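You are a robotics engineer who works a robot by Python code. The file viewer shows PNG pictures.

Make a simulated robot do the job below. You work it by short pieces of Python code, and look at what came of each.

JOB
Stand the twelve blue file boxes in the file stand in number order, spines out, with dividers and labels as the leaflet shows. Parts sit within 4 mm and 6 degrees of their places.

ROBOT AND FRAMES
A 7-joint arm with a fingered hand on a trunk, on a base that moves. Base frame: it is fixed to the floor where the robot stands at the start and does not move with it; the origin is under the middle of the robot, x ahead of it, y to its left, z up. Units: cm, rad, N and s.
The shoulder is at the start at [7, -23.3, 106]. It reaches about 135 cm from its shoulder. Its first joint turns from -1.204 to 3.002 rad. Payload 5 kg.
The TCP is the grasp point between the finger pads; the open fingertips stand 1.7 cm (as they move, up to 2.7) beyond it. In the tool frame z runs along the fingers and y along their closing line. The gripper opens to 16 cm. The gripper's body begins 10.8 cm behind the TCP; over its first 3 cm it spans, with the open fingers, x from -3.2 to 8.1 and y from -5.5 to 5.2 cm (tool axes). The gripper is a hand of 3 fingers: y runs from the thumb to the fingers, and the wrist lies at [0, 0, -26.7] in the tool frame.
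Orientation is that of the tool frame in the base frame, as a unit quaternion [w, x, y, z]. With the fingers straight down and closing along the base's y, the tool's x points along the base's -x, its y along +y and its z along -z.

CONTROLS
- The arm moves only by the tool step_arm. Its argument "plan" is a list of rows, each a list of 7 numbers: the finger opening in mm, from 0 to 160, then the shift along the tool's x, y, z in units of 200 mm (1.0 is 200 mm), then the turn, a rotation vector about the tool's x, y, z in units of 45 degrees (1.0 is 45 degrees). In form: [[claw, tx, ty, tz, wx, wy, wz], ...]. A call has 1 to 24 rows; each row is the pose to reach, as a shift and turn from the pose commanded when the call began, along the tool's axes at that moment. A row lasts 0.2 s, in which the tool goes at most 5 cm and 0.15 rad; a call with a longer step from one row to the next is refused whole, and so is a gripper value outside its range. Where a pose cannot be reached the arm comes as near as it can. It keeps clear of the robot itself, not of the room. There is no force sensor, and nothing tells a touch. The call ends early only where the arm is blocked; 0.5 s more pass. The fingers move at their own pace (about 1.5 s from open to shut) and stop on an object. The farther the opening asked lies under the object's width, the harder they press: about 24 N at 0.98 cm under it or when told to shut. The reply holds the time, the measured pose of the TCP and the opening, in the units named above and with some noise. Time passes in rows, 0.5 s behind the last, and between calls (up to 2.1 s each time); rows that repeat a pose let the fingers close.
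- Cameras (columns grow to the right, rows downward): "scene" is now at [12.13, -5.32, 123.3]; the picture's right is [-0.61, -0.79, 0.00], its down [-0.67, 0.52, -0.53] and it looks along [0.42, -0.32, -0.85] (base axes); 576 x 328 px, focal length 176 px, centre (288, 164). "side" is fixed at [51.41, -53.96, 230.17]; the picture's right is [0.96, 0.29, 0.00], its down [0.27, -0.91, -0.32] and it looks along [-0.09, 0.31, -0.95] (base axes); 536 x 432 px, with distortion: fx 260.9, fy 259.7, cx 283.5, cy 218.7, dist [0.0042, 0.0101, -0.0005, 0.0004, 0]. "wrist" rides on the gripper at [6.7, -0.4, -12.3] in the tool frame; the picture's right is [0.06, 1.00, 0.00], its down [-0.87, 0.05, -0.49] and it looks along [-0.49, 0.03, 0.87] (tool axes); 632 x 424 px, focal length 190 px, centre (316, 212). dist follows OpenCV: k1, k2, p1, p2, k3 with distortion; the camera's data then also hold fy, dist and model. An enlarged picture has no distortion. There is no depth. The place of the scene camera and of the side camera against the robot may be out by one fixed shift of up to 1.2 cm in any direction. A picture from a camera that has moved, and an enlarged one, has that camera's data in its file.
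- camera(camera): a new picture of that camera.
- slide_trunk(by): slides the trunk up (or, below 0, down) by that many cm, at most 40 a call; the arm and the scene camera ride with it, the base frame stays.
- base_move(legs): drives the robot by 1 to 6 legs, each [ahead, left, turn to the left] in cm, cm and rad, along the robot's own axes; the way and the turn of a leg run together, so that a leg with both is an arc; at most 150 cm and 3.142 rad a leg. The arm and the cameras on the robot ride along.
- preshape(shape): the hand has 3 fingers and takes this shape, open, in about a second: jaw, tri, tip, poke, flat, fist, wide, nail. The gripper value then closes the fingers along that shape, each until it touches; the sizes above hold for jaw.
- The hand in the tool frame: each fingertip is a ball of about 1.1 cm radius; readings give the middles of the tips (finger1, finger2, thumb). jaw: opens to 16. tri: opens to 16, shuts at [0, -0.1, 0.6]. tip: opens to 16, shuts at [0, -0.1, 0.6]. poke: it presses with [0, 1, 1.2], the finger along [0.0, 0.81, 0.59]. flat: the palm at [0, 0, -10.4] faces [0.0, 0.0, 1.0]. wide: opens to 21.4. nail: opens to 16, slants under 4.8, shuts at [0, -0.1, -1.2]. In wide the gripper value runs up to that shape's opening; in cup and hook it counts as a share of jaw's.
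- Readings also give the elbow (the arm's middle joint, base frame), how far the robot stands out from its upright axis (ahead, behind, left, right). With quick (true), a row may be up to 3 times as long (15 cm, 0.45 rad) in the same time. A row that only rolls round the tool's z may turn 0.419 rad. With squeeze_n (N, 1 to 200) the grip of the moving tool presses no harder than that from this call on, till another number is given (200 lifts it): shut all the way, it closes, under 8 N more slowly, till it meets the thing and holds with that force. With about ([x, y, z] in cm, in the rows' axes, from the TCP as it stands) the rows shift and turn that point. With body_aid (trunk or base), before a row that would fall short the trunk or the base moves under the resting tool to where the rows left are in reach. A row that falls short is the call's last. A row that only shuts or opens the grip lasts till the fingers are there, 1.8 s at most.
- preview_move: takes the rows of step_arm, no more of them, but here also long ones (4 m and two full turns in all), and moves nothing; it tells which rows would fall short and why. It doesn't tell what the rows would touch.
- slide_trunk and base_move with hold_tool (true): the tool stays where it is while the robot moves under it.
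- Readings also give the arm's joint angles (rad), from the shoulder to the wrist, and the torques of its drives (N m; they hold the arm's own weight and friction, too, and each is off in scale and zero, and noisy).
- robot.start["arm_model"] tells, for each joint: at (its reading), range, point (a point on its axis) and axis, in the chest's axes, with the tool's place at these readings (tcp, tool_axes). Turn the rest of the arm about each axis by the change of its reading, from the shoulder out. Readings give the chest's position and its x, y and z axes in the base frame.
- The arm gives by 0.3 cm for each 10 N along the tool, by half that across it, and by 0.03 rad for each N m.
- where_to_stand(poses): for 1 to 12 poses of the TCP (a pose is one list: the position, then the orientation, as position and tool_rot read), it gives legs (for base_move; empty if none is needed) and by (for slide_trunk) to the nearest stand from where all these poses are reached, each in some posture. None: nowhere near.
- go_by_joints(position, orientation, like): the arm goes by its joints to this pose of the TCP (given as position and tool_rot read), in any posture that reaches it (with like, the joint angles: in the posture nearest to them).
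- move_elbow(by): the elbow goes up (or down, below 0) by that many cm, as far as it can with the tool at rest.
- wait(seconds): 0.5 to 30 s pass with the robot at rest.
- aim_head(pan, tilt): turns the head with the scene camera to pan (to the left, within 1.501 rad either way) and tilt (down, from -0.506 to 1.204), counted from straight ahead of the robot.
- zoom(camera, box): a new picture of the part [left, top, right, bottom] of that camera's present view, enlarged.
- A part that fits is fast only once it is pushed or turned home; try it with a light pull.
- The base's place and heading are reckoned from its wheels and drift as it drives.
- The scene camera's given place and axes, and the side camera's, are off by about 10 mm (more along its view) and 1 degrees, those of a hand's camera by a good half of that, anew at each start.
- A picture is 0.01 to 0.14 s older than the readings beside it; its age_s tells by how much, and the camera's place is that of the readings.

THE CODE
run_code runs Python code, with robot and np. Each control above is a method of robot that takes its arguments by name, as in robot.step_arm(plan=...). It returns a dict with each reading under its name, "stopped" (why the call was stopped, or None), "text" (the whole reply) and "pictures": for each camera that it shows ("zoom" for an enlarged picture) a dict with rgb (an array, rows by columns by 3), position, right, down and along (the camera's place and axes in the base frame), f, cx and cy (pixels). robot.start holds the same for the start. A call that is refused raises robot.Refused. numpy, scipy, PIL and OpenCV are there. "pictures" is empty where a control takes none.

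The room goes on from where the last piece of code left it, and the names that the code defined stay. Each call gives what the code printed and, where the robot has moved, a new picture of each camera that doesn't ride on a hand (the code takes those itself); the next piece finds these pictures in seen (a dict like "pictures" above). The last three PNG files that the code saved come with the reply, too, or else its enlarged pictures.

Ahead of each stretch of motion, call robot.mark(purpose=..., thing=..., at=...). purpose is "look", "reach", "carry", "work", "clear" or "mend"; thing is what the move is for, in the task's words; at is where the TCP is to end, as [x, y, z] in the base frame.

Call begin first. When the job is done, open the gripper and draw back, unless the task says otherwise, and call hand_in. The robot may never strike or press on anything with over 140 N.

Request:
begin()

```text
The code runs in /workdir/runs/start0.
time_s: 0.0
position: [69.26, 3.85, 116.22]
tool_rot: [-0.001, 0.0, 1.0, 0.001]
opening: 16.0
shape: jaw
fingertips: [[1.48, 9.04, 0.73], [-1.57, 8.96, 0.74], [-0.04, -9.16, 0.52]]
joint angles: [2.484, 0.204, -1.948, 1.562, -1.461, 0.883, 1.232]
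joint torques: [30.17, 6.71, 7.24, -10.16, 0.21, -0.37, -0.16]
elbow: [42.27, -31.17, 149.35]
trunk travel left (down, up): [-45.0, 49.0]
robot x, y, heading: [-0.19, -0.02, -0.002]
stands out: [75.6, 28.0, 28.0, 40.3]
chest position: [0.48, -0.3, 105.91]
chest axes: [[1.0, 0.0, -0.004], [0.0, 1.0, 0.002], [0.004, -0.002, 1.0]]
head pan, tilt: [-0.653, 1.009]
at 0 s; pictures: scene, side
```

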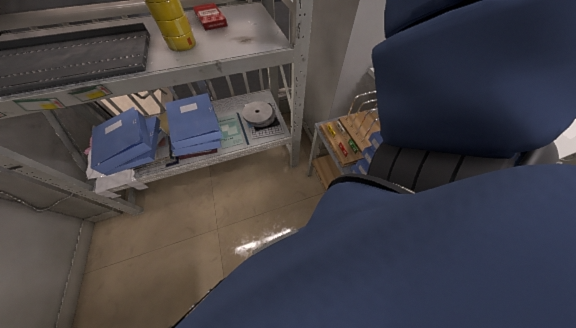

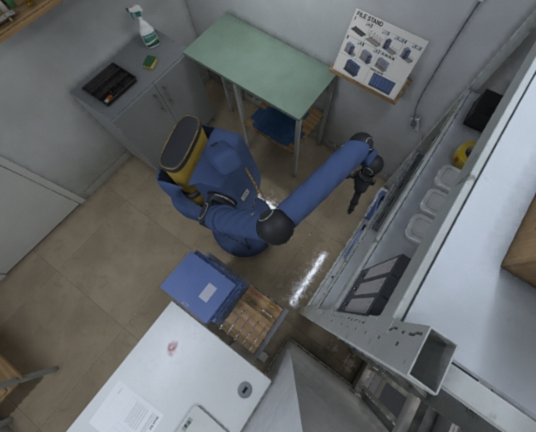

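```python
from PIL import Image
import json
def save(p, name):
    Image.fromarray(np.asarray(p['rgb']).astype(np.uint8)).save(name)
print(robot.start.keys())
for k,v in robot.start.items():
    if k not in ('pictures',): print(k, v)
r=robot.zoom(camera='side', box=[325,0,435,105])
print(r['text'])
z=r['pictures']['zoom']; print({k:v for k,v in z.items() if k!='rgb'}, z['rgb'].shape)
save(z,'leaf.png')
r=robot.zoom(camera='side', box=[150,235,300,375]); save(r['pictures']['zoom'],'cart.png')
r=robot.zoom(camera='side', box=[170,0,350,180]); save(r['pictures']['zoom'],'table.png')
```

```text
dict_keys(['stopped', 'text', 'time_s', 'position', 'tool_rot', 'opening', 'shape', 'fingertips', 'joint angles', 'joint torques', 'elbow', 'trunk travel left (down, up)', 'robot x, y, heading', 'stands out', 'chest position', 'chest axes', 'head pan, tilt', 'pictures', 'arm_model'])
stopped None
text time_s: 0.0
position: [69.26, 3.85, 116.22]
tool_rot: [-0.001, 0.0, 1.0, 0.001]
opening: 16.0
shape: jaw
fingertips: [[1.48, 9.04, 0.73], [-1.57, 8.96, 0.74], [-0.04, -9.16, 0.52]]
joint angles: [2.484, 0.204, -1.948, 1.562, -1.461, 0.883, 1.232]
joint torques: [30.17, 6.71, 7.24, -10.16, 0.21, -0.37, -0.16]
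elbow: [42.27, -31.17, 149.35]
trunk travel left (down, up): [-45.0, 49.0]
robot x, y, heading: [-0.19, -0.02, -0.002]
stands out: [75.6, 28.0, 28.0, 40.3]
chest position: [0.48, -0.3, 105.91]
chest axes: [[1.0, 0.0, -0.004], [0.0, 1.0, 0.002], [0.004, -0.002, 1.0]]
head pan, tilt: [-0.653, 1.009]
time_s 0.0
position [69.26, 3.85, 116.22]
tool_rot [-0.001, 0.0, 1.0, 0.001]
opening 16.0
shape jaw
fingertips [[1.48, 9.04, 0.73], [-1.57, 8.96, 0.74], [-0.04, -9.16, 0.52]]
joint angles [2.484, 0.204, -1.948, 1.562, -1.461, 0.883, 1.232]
joint torques [30.17, 6.71, 7.24, -10.16, 0.21, -0.37, -0.16]
elbow [42.27, -31.17, 149.35]
trunk travel left (down, up) [-45.0, 49.0]
robot x, y, heading [-0.19, -0.02, -0.002]
stands out [75.6, 28.0, 28.0, 40.3]
chest position [0.48, -0.3, 105.91]
chest axes [[1.0, 0.0, -0.004], [0.0, 1.0, 0.002], [0.004, -0.002, 1.0]]
head pan, tilt [-0.653, 1.009]
arm_model {'at': [2.48325, 0.20368, -1.94744, 1.56207, -1.46067, 0.88401, 1.23168], 'range': [[-1.15192, 2.96706], [-0.40143, 2.56563], [-2.56563, 2.56563], [0.03491, 2.51327], [-1.46608, 1.46608], [-2.00713, 2.00713], [-3.00197, 3.00197]], 'point': [[6.57, -14.31, 0.11], [6.57, -23.11, 0.13], [16.62, -26.49, 13.23], [41.58, -30.95, 43.5], [61.26, 6.82, 43.48], [68.18, 4.37, 37.56], [68.22, 4.35, 32.06]], 'axis': [[0.0, -1.0, 0.002], [0.7935, -0.0012, -0.6086], [0.596, -0.2007, 0.7775], [-0.6926, 0.3615, 0.6242], [0.5925, -0.2086, 0.7781], [0.3328, 0.943, -0.0007], [0.007, -0.0032, -1.0]], 'slides': [False, False, False, False, False, False, False], 'tcp': [68.36, 4.29, 10.89], 'tool_axes': [[-1.0, 0.0002, -0.007], [0.0002, 1.0, -0.0032], [0.007, -0.0032, -1.0]]}
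4.17 times; it has an f, cx and cy of its own
{'position': array([ 51.41, -53.96, 230.17]), 'right': array([0.9572, 0.2895, 0.    ]), 'down': array([ 0.274 , -0.9061, -0.3223]), 'along': array([-0.0933,  0.3085, -0.9466]), 'f': 1087.7, 'cx': -131.5, 'cy': 906.9, 'age_s': 0.079} (434, 536, 3)
at 0 s; pictures: leaf.png, cart.png, table.png
```

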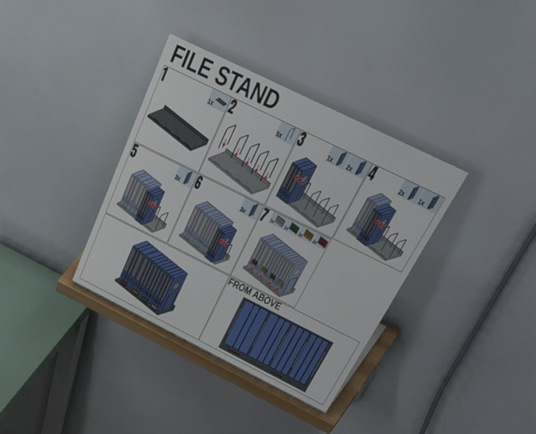

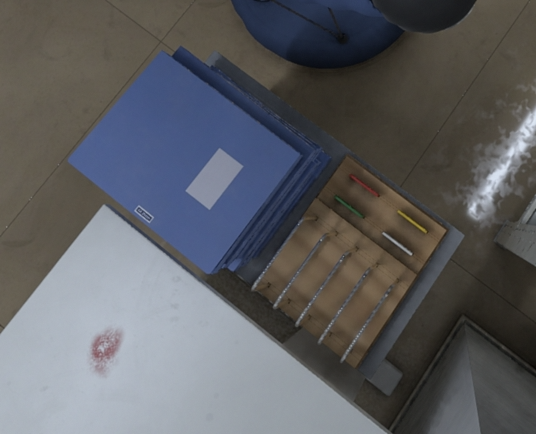

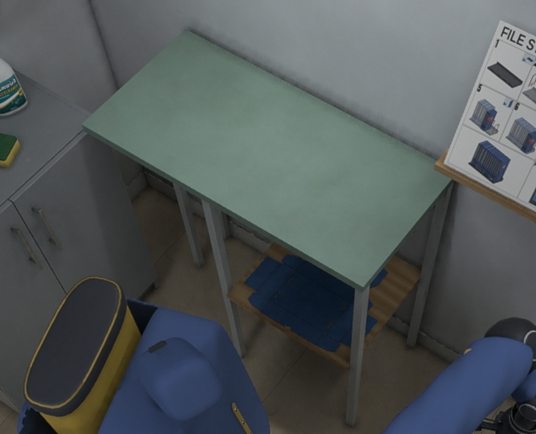

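```python
def zm(cam, box, name, up=2):
    r=robot.zoom(camera=cam, box=box); z=r['pictures']['zoom']
    im=Image.fromarray(np.asarray(z['rgb']).astype(np.uint8))
    if up!=1: im=im.resize((int(im.width*up),int(im.height*up)),Image.LANCZOS)
    im.save(name); return z
z1=zm('side',[340,10,415,70],'a.png',2.5)
z2=zm('side',[335,45,410,105],'b.png',2.5)
z3=zm('scene',[70,70,310,210],'c.png',2)
print(z1['f'],z3['f'])
```

```text
1875.4 412.0
at 0 s; pictures: a.png, b.png, c.png
```

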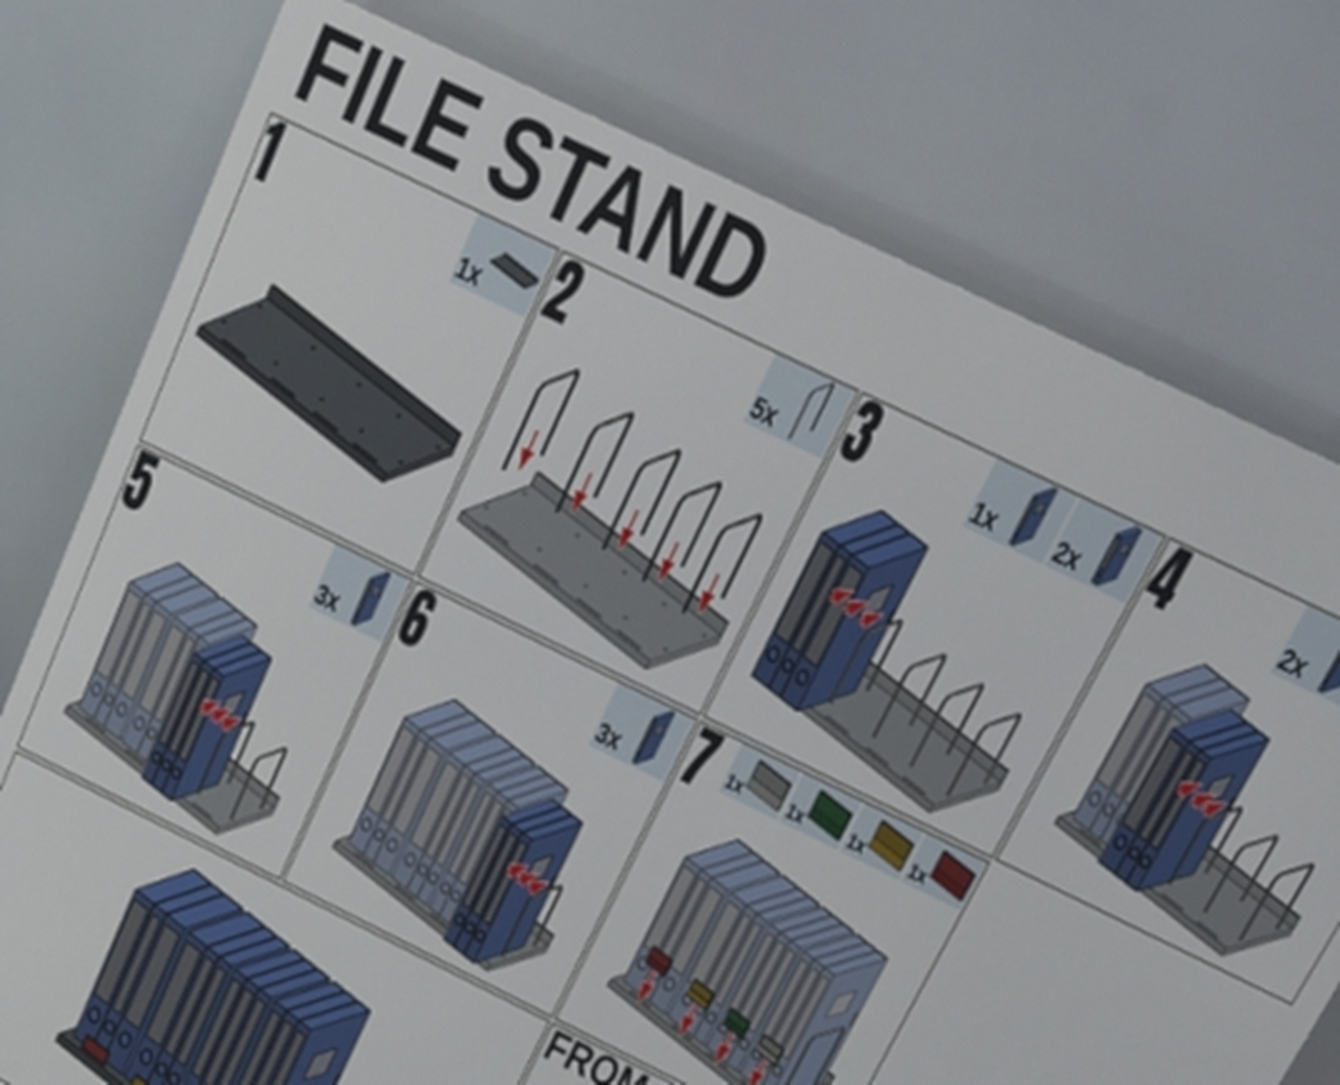

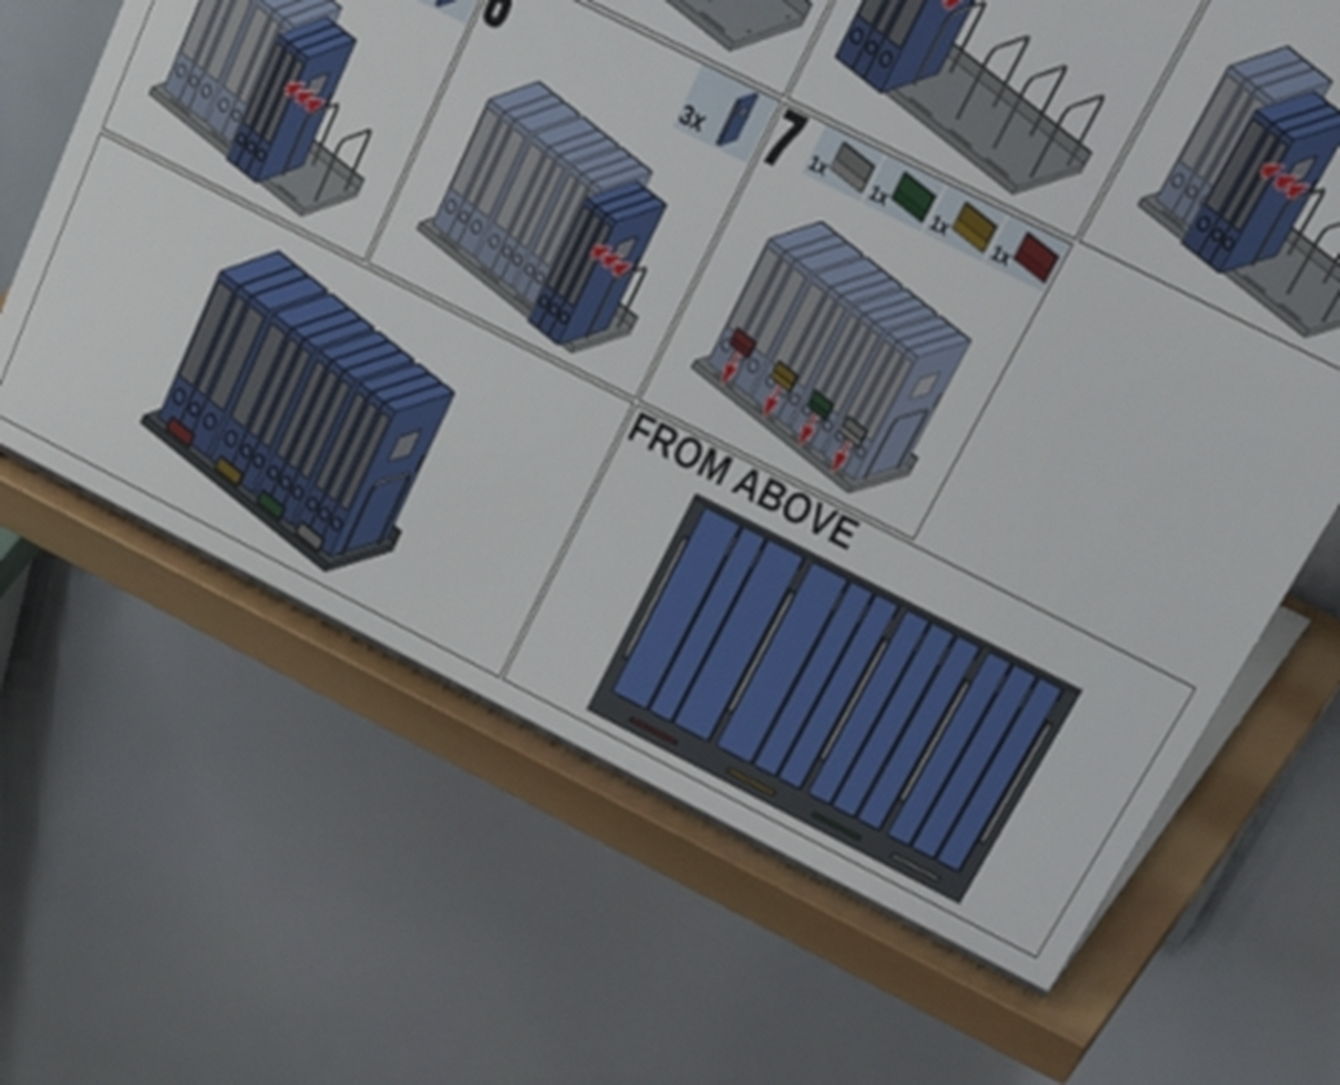

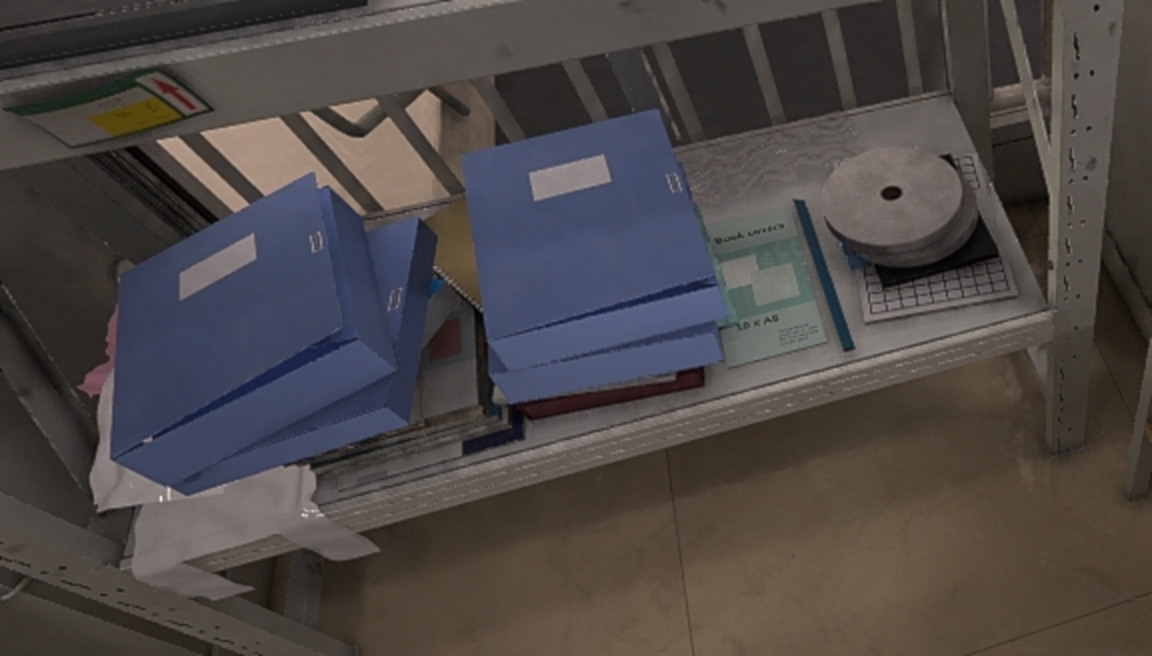

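```python
z1=zm('scene',[0,0,240,135],'a.png',2)
z2=zm('scene',[300,90,410,200],'b.png',2)
z3=zm('side',[290,120,500,380],'c.png',2.5)
for k,v in robot.start['pictures'].items(): print(k,{a:b for a,b in v.items() if a!='rgb'})
```

```text
scene {'position': array([ 12.13,  -5.32, 123.3 ]), 'right': array([-0.6078, -0.7941,  0.0009]), 'down': array([-0.6744,  0.5156, -0.5285]), 'along': array([ 0.4192, -0.3218, -0.8489]), 'f': 175.9, 'cx': 288.0, 'cy': 164.0, 'age_s': 0.075}
wrist {'position': array([ 62.66,   3.46, 128.53]), 'right': array([-0.0619,  0.9981, -0.001 ]), 'down': array([0.8697, 0.0545, 0.4905]), 'along': array([ 0.4896,  0.0294, -0.8715]), 'f': 189.8, 'cx': 316.0, 'cy': 212.0, 'age_s': 0.094}
side {'position': array([ 51.41, -53.96, 230.17]), 'right': array([0.9572, 0.2895, 0.    ]), 'down': array([ 0.274 , -0.9061, -0.3223]), 'along': array([-0.0933,  0.3085, -0.9466]), 'f': 260.9, 'cx': 283.5, 'cy': 218.7, 'fy': 259.7, 'dist': array([ 0.0042,  0.0101, -0.0005,  0.0004,  0.    ]), 'model': 'radial', 'age_s': 0.079}
at 0 s; pictures: a.png, b.png, c.png
```

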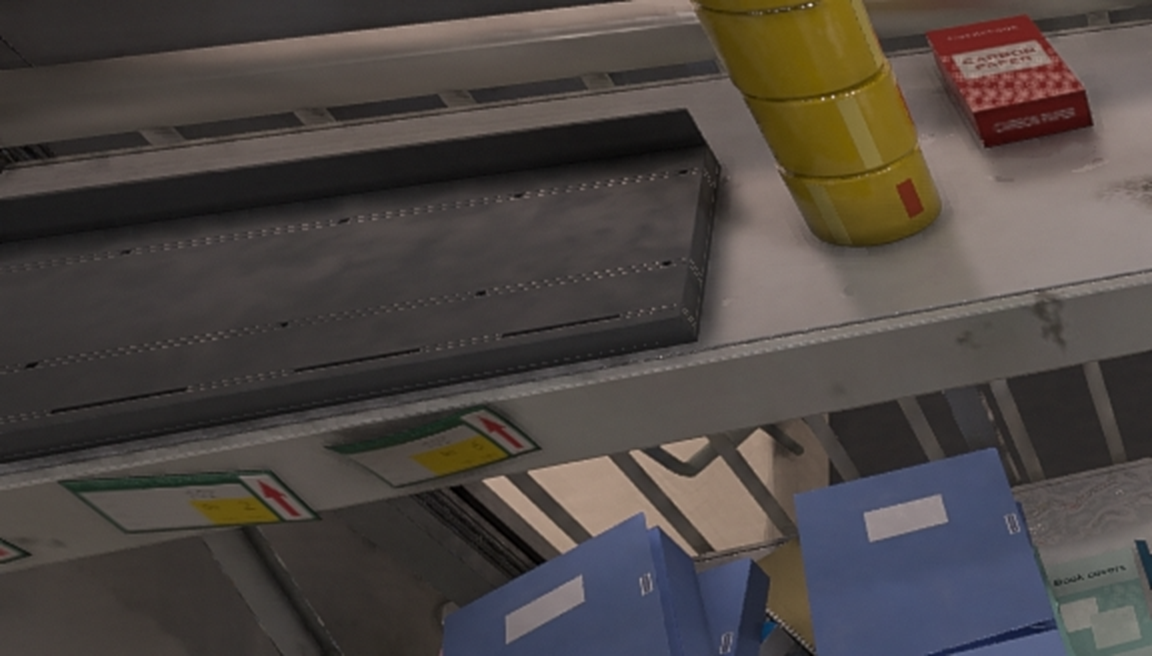

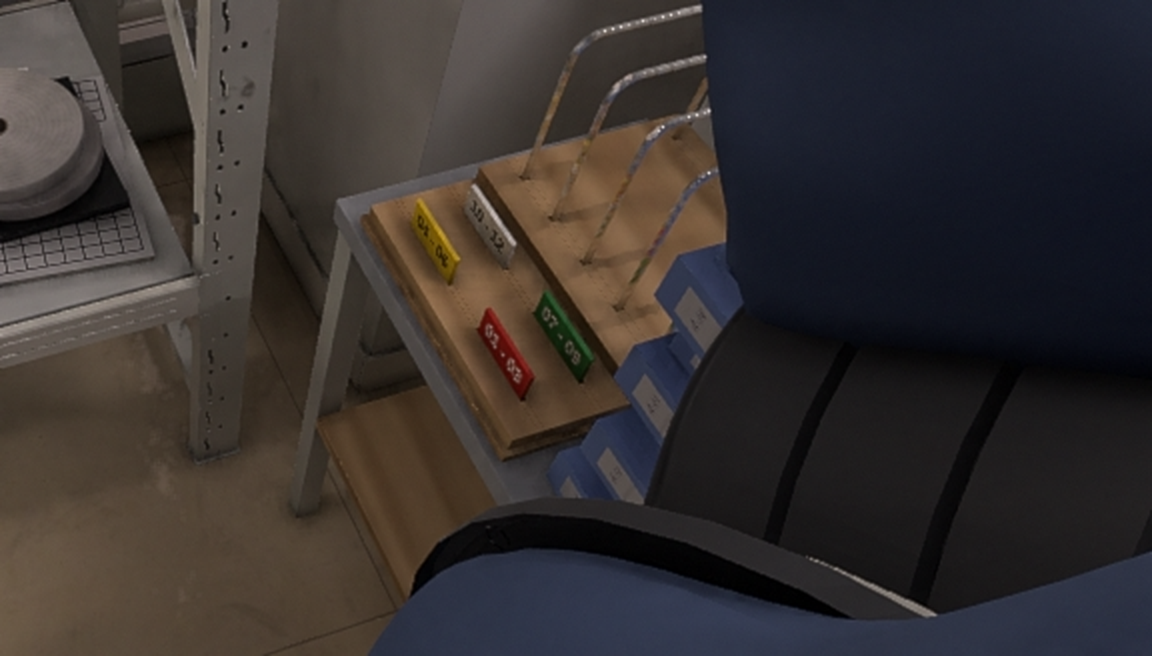

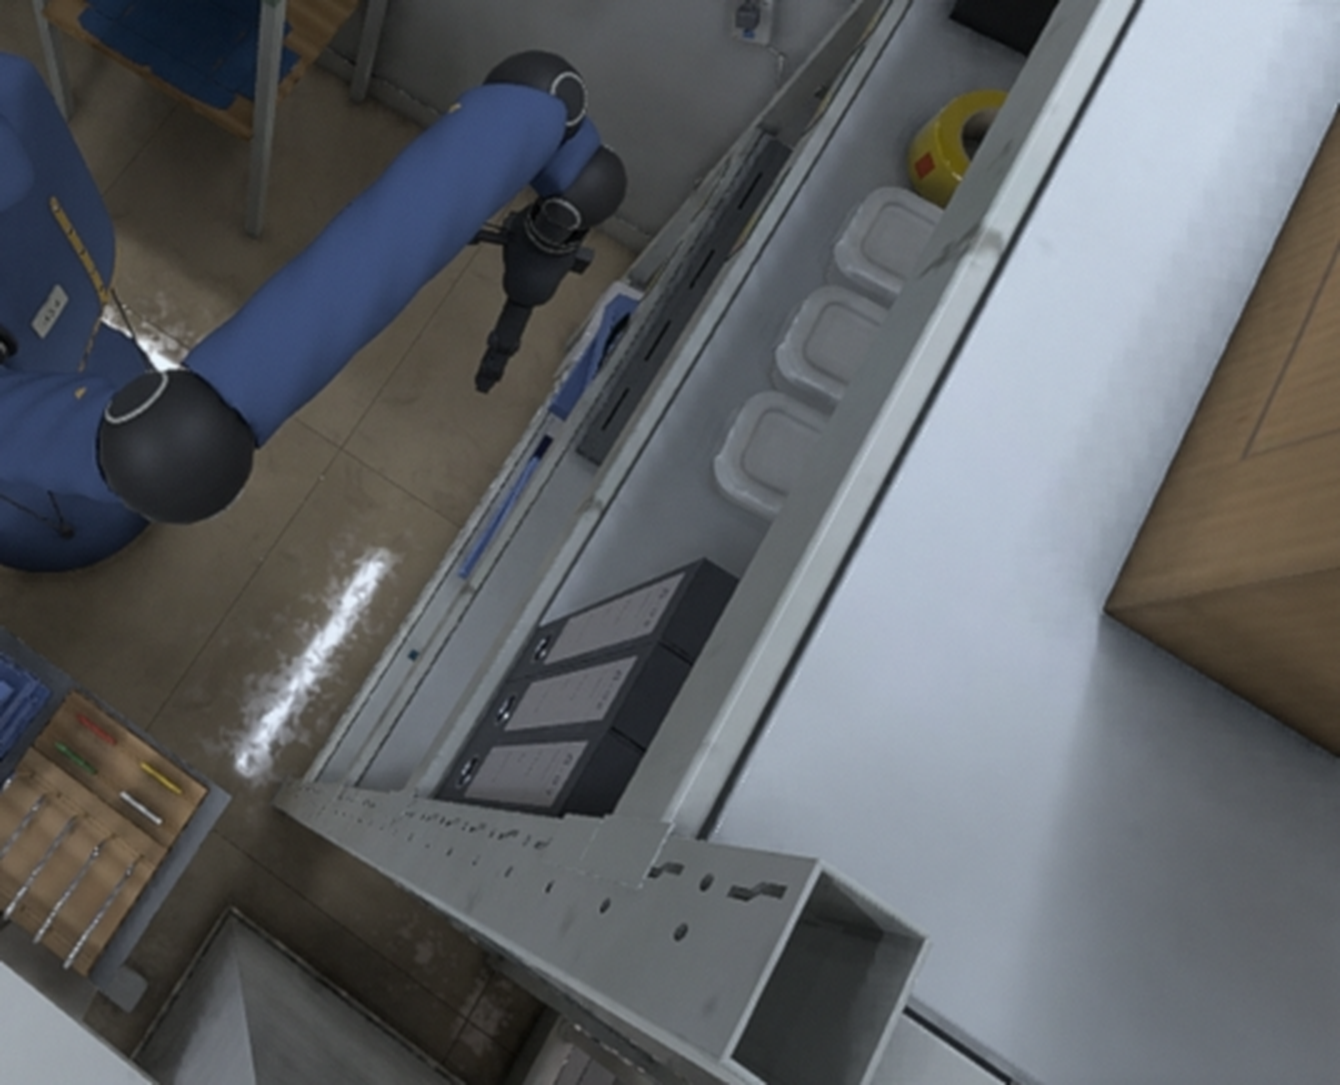

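```python
r=robot.camera(camera='wrist'); W0=r['pictures']['wrist']
Image.fromarray(W0['rgb']).resize((1264,848),Image.LANCZOS).save('a.png')
S0=robot.start['pictures']['scene']; D0=robot.start['pictures']['side']
robot.mark(purpose='look', thing='file stand', at=[69.3,3.9,116.2])
r=robot.aim_head(pan=0.0, tilt=0.35)
print(r['text'])
S1=r['pictures'].get('scene')
```

```text
time_s: 1.4
position: [69.23, 3.85, 116.21]
tool_rot: [-0.001, 0.0, 1.0, 0.002]
opening: 16.0
shape: jaw
fingertips: [[1.48, 9.04, 0.73], [-1.57, 8.96, 0.74], [-0.04, -9.16, 0.52]]
joint angles: [2.484, 0.204, -1.946, 1.562, -1.461, 0.885, 1.232]
joint torques: [29.17, 4.34, 8.39, -11.21, 0.36, -0.14, -0.06]
elbow: [42.29, -31.14, 148.95]
trunk travel left (down, up): [-45.0, 49.0]
robot x, y, heading: [-0.19, -0.02, -0.002]
stands out: [75.6, 28.0, 28.0, 40.4]
chest position: [0.48, -0.3, 105.91]
chest axes: [[1.0, 0.0, -0.004], [0.0, 1.0, 0.002], [0.004, -0.002, 1.0]]
head pan, tilt: [-0.002, 0.349]
at 1 s; pictures: scene, side, a.png
```

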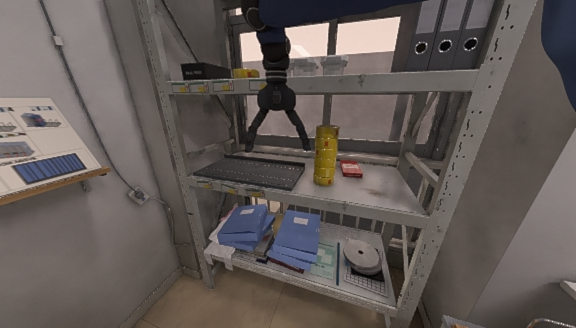

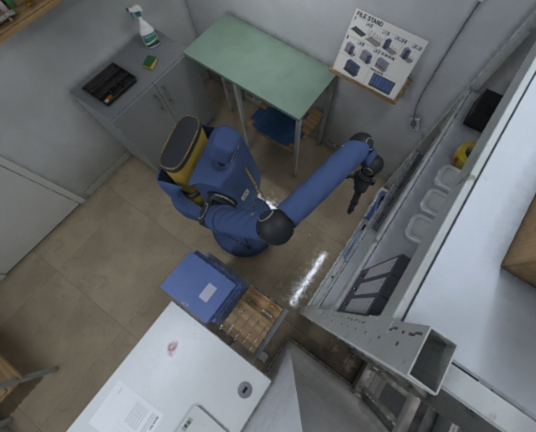

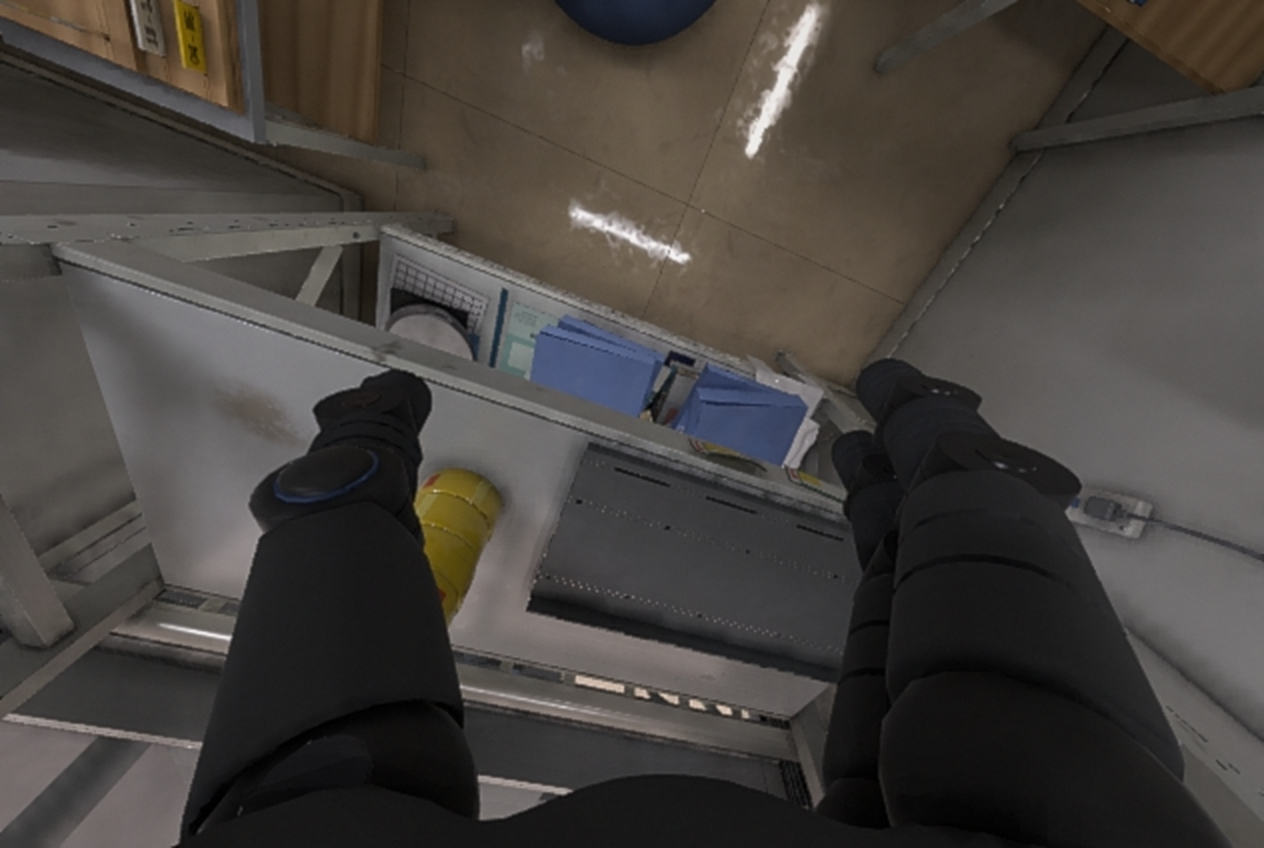

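```python
import pickle, cv2
from scipy.spatial.transform import Rotation as Rot
from scipy.optimize import least_squares
PICS={}
def keep(name,p):
    PICS[name]=p; return p
def show(p,name,up=2,crop=None,gain=1.0,gamma=1.0):
    a=np.asarray(p['rgb']).astype(np.float32)
    if crop is not None: a=a[crop[1]:crop[3],crop[0]:crop[2]]
    a=np.clip(255*(np.clip(a*gain,0,255)/255)**gamma,0,255).astype(np.uint8)
    im=Image.fromarray(a)
    if up!=1: im=im.resize((int(round(im.width*up)),int(round(im.height*up))),Image.BICUBIC)
    im.save(name)
def Z(cam,box,key,name=None,up=2,gain=1.0,gamma=1.0):
    z=robot.zoom(camera=cam,box=[float(b) for b in box])['pictures']['zoom']; PICS[key]=z
    if name: show(z,name,up,gain=gain,gamma=gamma)
    return z
def camR(p): 
    R=np.array([p['right'],p['down'],p['along']],float).T
    U,_,Vt=np.linalg.svd(R); return U@Vt
def ray(p,u,v):
    x=(u-p['cx'])/p['f']; y=(v-p['cy'])/p.get('fy',p['f'])
    if 'dist' in p:
        x,y=cv2.undistortPoints(np.array([[[x,y]]]),np.eye(3),np.array(p['dist'],float))[0,0]
    d=camR(p)@np.array([x,y,1.]); return np.array(p['position'],float), d/np.linalg.norm(d)
def proj(p,X):
    X=np.atleast_2d(np.array(X,float)); c=(X-np.array(p['position']))@camR(p)
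    x=c[:,0]/c[:,2]; y=c[:,1]/c[:,2]
    if 'dist' in p:
        k1,k2,p1,p2,k3=p['dist']; r2=x*x+y*y; s=1+k1*r2+k2*r2**2+k3*r2**3
        x,y=x*s+2*p1*x*y+p2*(r2+2*x*x), y*s+p1*(r2+2*y*y)+2*p2*x*y
    return np.c_[x*p['f']+p['cx'], y*p.get('fy',p['f'])+p['cy']]
def onz(p,u,v,z):
    o,d=ray(p,u,v); return o+d*(z-o[2])/d[2]
def tri(obs):
    A=np.zeros((3,3)); b=np.zeros(3); rs=[]
    for p,u,v in obs:
        o,d=ray(p,u,v); M=np.eye(3)-np.outer(d,d); A+=M; b+=M@o; rs.append((o,M))
    X=np.linalg.solve(A,b); return X,[round(float(np.linalg.norm(M@(X-o))),2) for o,M in rs]
np.set_printoptions(precision=2,suppress=True,linewidth=160)
keep('S0',S0);keep('D0',D0);keep('W0',W0);keep('S1',seen['scene'])
keep('S0stand',z1); keep('S0cart',z2); keep('D0shelf',z3)
Z('scene',[185,135,315,209],'S1stand','a.png',2.5,gamma=0.7)
Z('wrist',[250,205,440,345],'W0stand','b.png',2,gamma=0.7)
Z('scene',[195,190,345,285],'S1low','c.png',2.5,gamma=0.8)
for k in ['S1','S1stand','W0stand','S1low']: print(k,{a:b for a,b in PICS[k].items() if a!='rgb'},PICS[k]['rgb'].shape)
```

```text
S1 {'position': array([ 17.38,  -0.27, 130.21]), 'right': array([-0., -1., -0.]), 'down': array([-0.35,  0.  , -0.94]), 'along': array([ 0.94, -0.  , -0.35]), 'f': 175.9, 'cx': 288.0, 'cy': 164.0, 'age_s': 0.075} (328, 576, 3)
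S1stand {'position': array([ 17.38,  -0.27, 130.21]), 'right': array([-0., -1., -0.]), 'down': array([-0.35,  0.  , -0.94]), 'along': array([ 0.94, -0.  , -0.35]), 'f': 779.2, 'cx': 456.4, 'cy': 128.6, 'age_s': 0.075} (328, 576, 3)
W0stand {'position': array([ 62.64,   3.45, 128.52]), 'right': array([-0.06,  1.  , -0.  ]), 'down': array([0.87, 0.05, 0.49]), 'along': array([ 0.49,  0.03, -0.87]), 'f': 575.0, 'cx': 228.2, 'cy': 21.2, 'age_s': 0.094} (424, 632, 3)
S1low {'position': array([ 17.38,  -0.27, 130.21]), 'right': array([-0., -1., -0.]), 'down': array([-0.35,  0.  , -0.94]), 'along': array([ 0.94, -0.  , -0.35]), 'f': 607.2, 'cx': 350.1, 'cy': -89.8, 'age_s': 0.075} (328, 576, 3)
at 1 s; pictures: a.png, b.png, c.png
```

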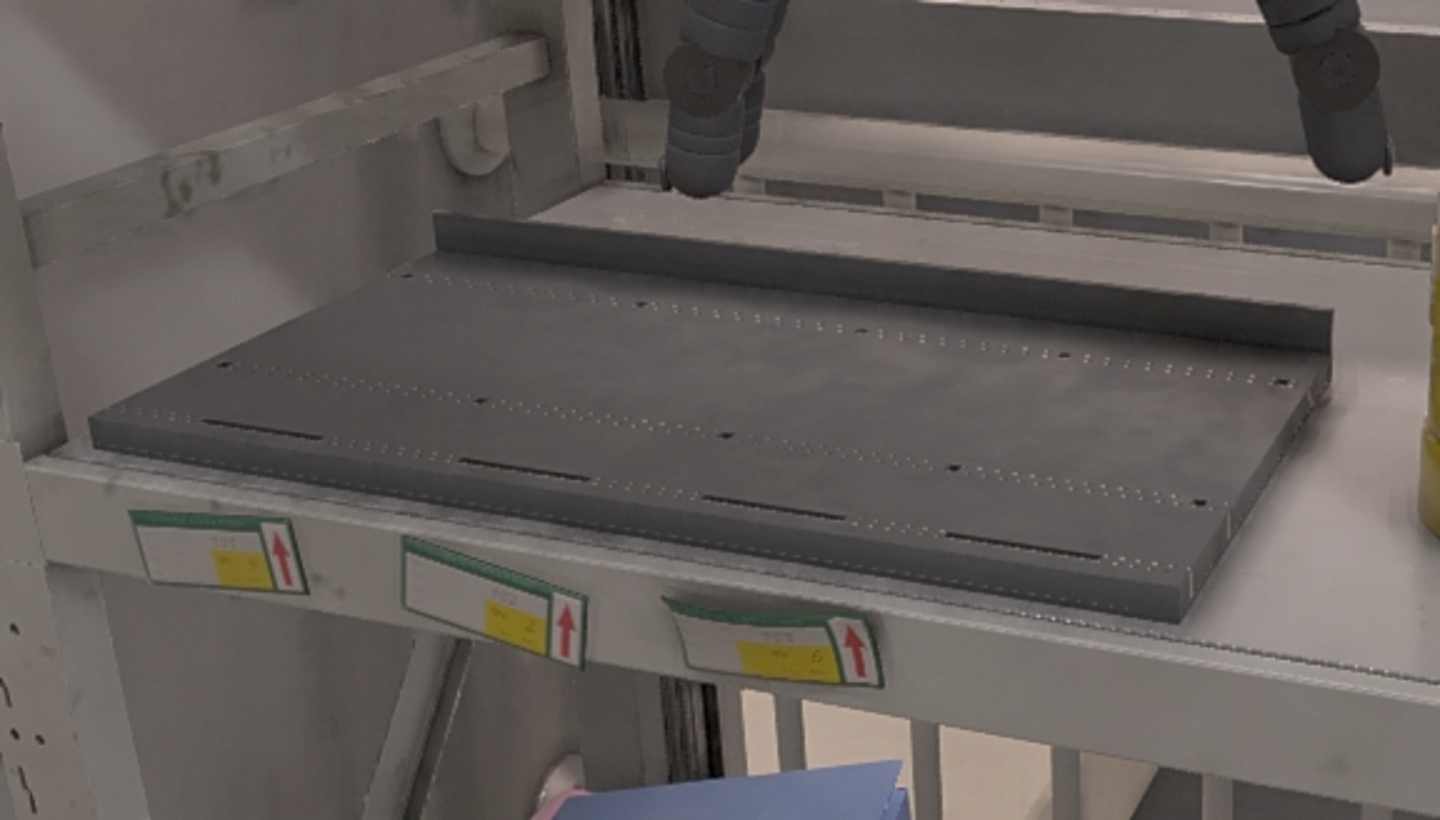

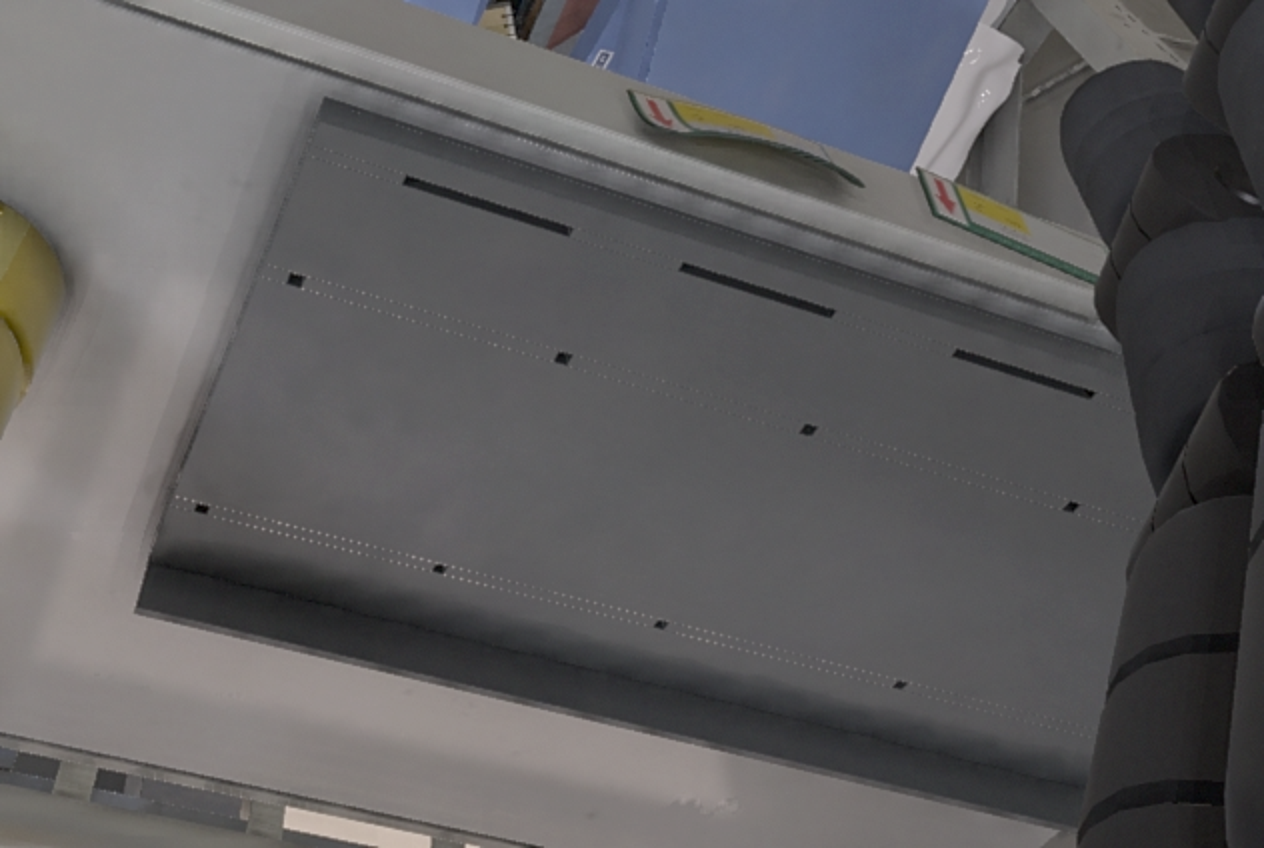

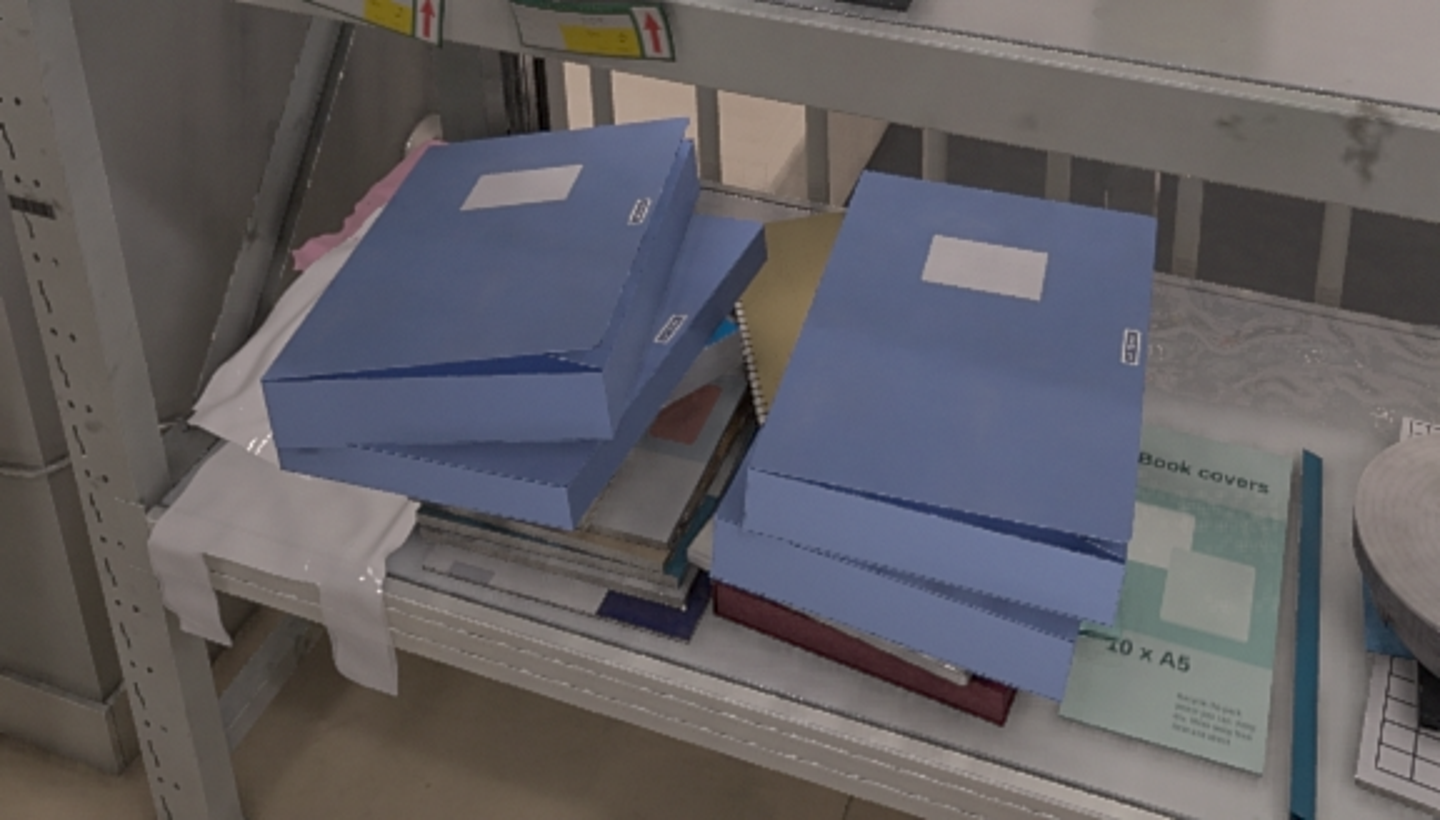

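```python
P=PICS
sf=[(224,366),(481,401),(727,436),(954,468),(1200,503)]; sb=[(406,276),(641,305),(862,331),(1064,355),(1282,382)]
wf=[None,(1071,507),(809,430),(563,358),(296,280)]; wb=[None,(900,685),(661,625),(439,569),(202,509)]
s0f=[None,(31,366),(283,325),(481,293),(667,263)]; s0b=[None,(126,252),(344,221),(518,196),(683,172)]
for S,W,S0_ in ((sf,wf,s0f),(sb,wb,s0b)):
    for s,w,s0 in zip(S,W,S0_):
        if w is None: continue
        print(tri([(P['S1stand'],s[0]/2.5,s[1]/2.5),(P['W0stand'],w[0]/2,w[1]/2)]), tri([(P['S0stand'],s0[0]/2,s0[1]/2),(P['W0stand'],w[0]/2,w[1]/2)]))
```

```text
(array([101.31,  30.98,  95.79]), [0.68, 0.68]) (array([105.3 ,  33.16,  92.33]), [1.33, 1.33])
(array([98.13, 19.17, 95.29]), [0.84, 0.84]) (array([102.1 ,  20.46,  91.72]), [1.32, 1.32])
(array([95.83,  8.87, 94.5 ]), [0.91, 0.91]) (array([99.37,  9.25, 91.08]), [1.19, 1.19])
(array([93.52, -1.92, 93.58]), [0.93, 0.93]) (array([96.24, -2.39, 90.61]), [1.03, 1.03])
(array([113.08,  26.43,  96.33]), [0.79, 0.79]) (array([119.43,  28.68,  92.3 ]), [1.43, 1.43])
(array([110.75,  14.87,  95.55]), [0.94, 0.94]) (array([117.31,  16.1 ,  91.28]), [1.34, 1.34])
(array([109.4 ,   4.58,  94.43]), [0.98, 0.98]) (array([114.99,   4.67,  90.55]), [1.14, 1.14])
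(array([107.9 ,  -6.41,  93.23]), [1.0, 1.0]) (array([111.93,  -7.18,  90.15]), [1.0, 1.0])
at 1 s; pictures: none, as the robot has not moved
```

```python
Z('side',[155,240,255,330],'Dstack','a.png',2.5,gamma=0.8)
Z('side',[210,275,300,365],'Drack','b.png',2.5,gamma=0.8)
Z('wrist',[0,0,220,120],'W0cart','c.png',2,gamma=0.8)
```

```text
at 1 s; pictures: a.png, b.png, c.png
```

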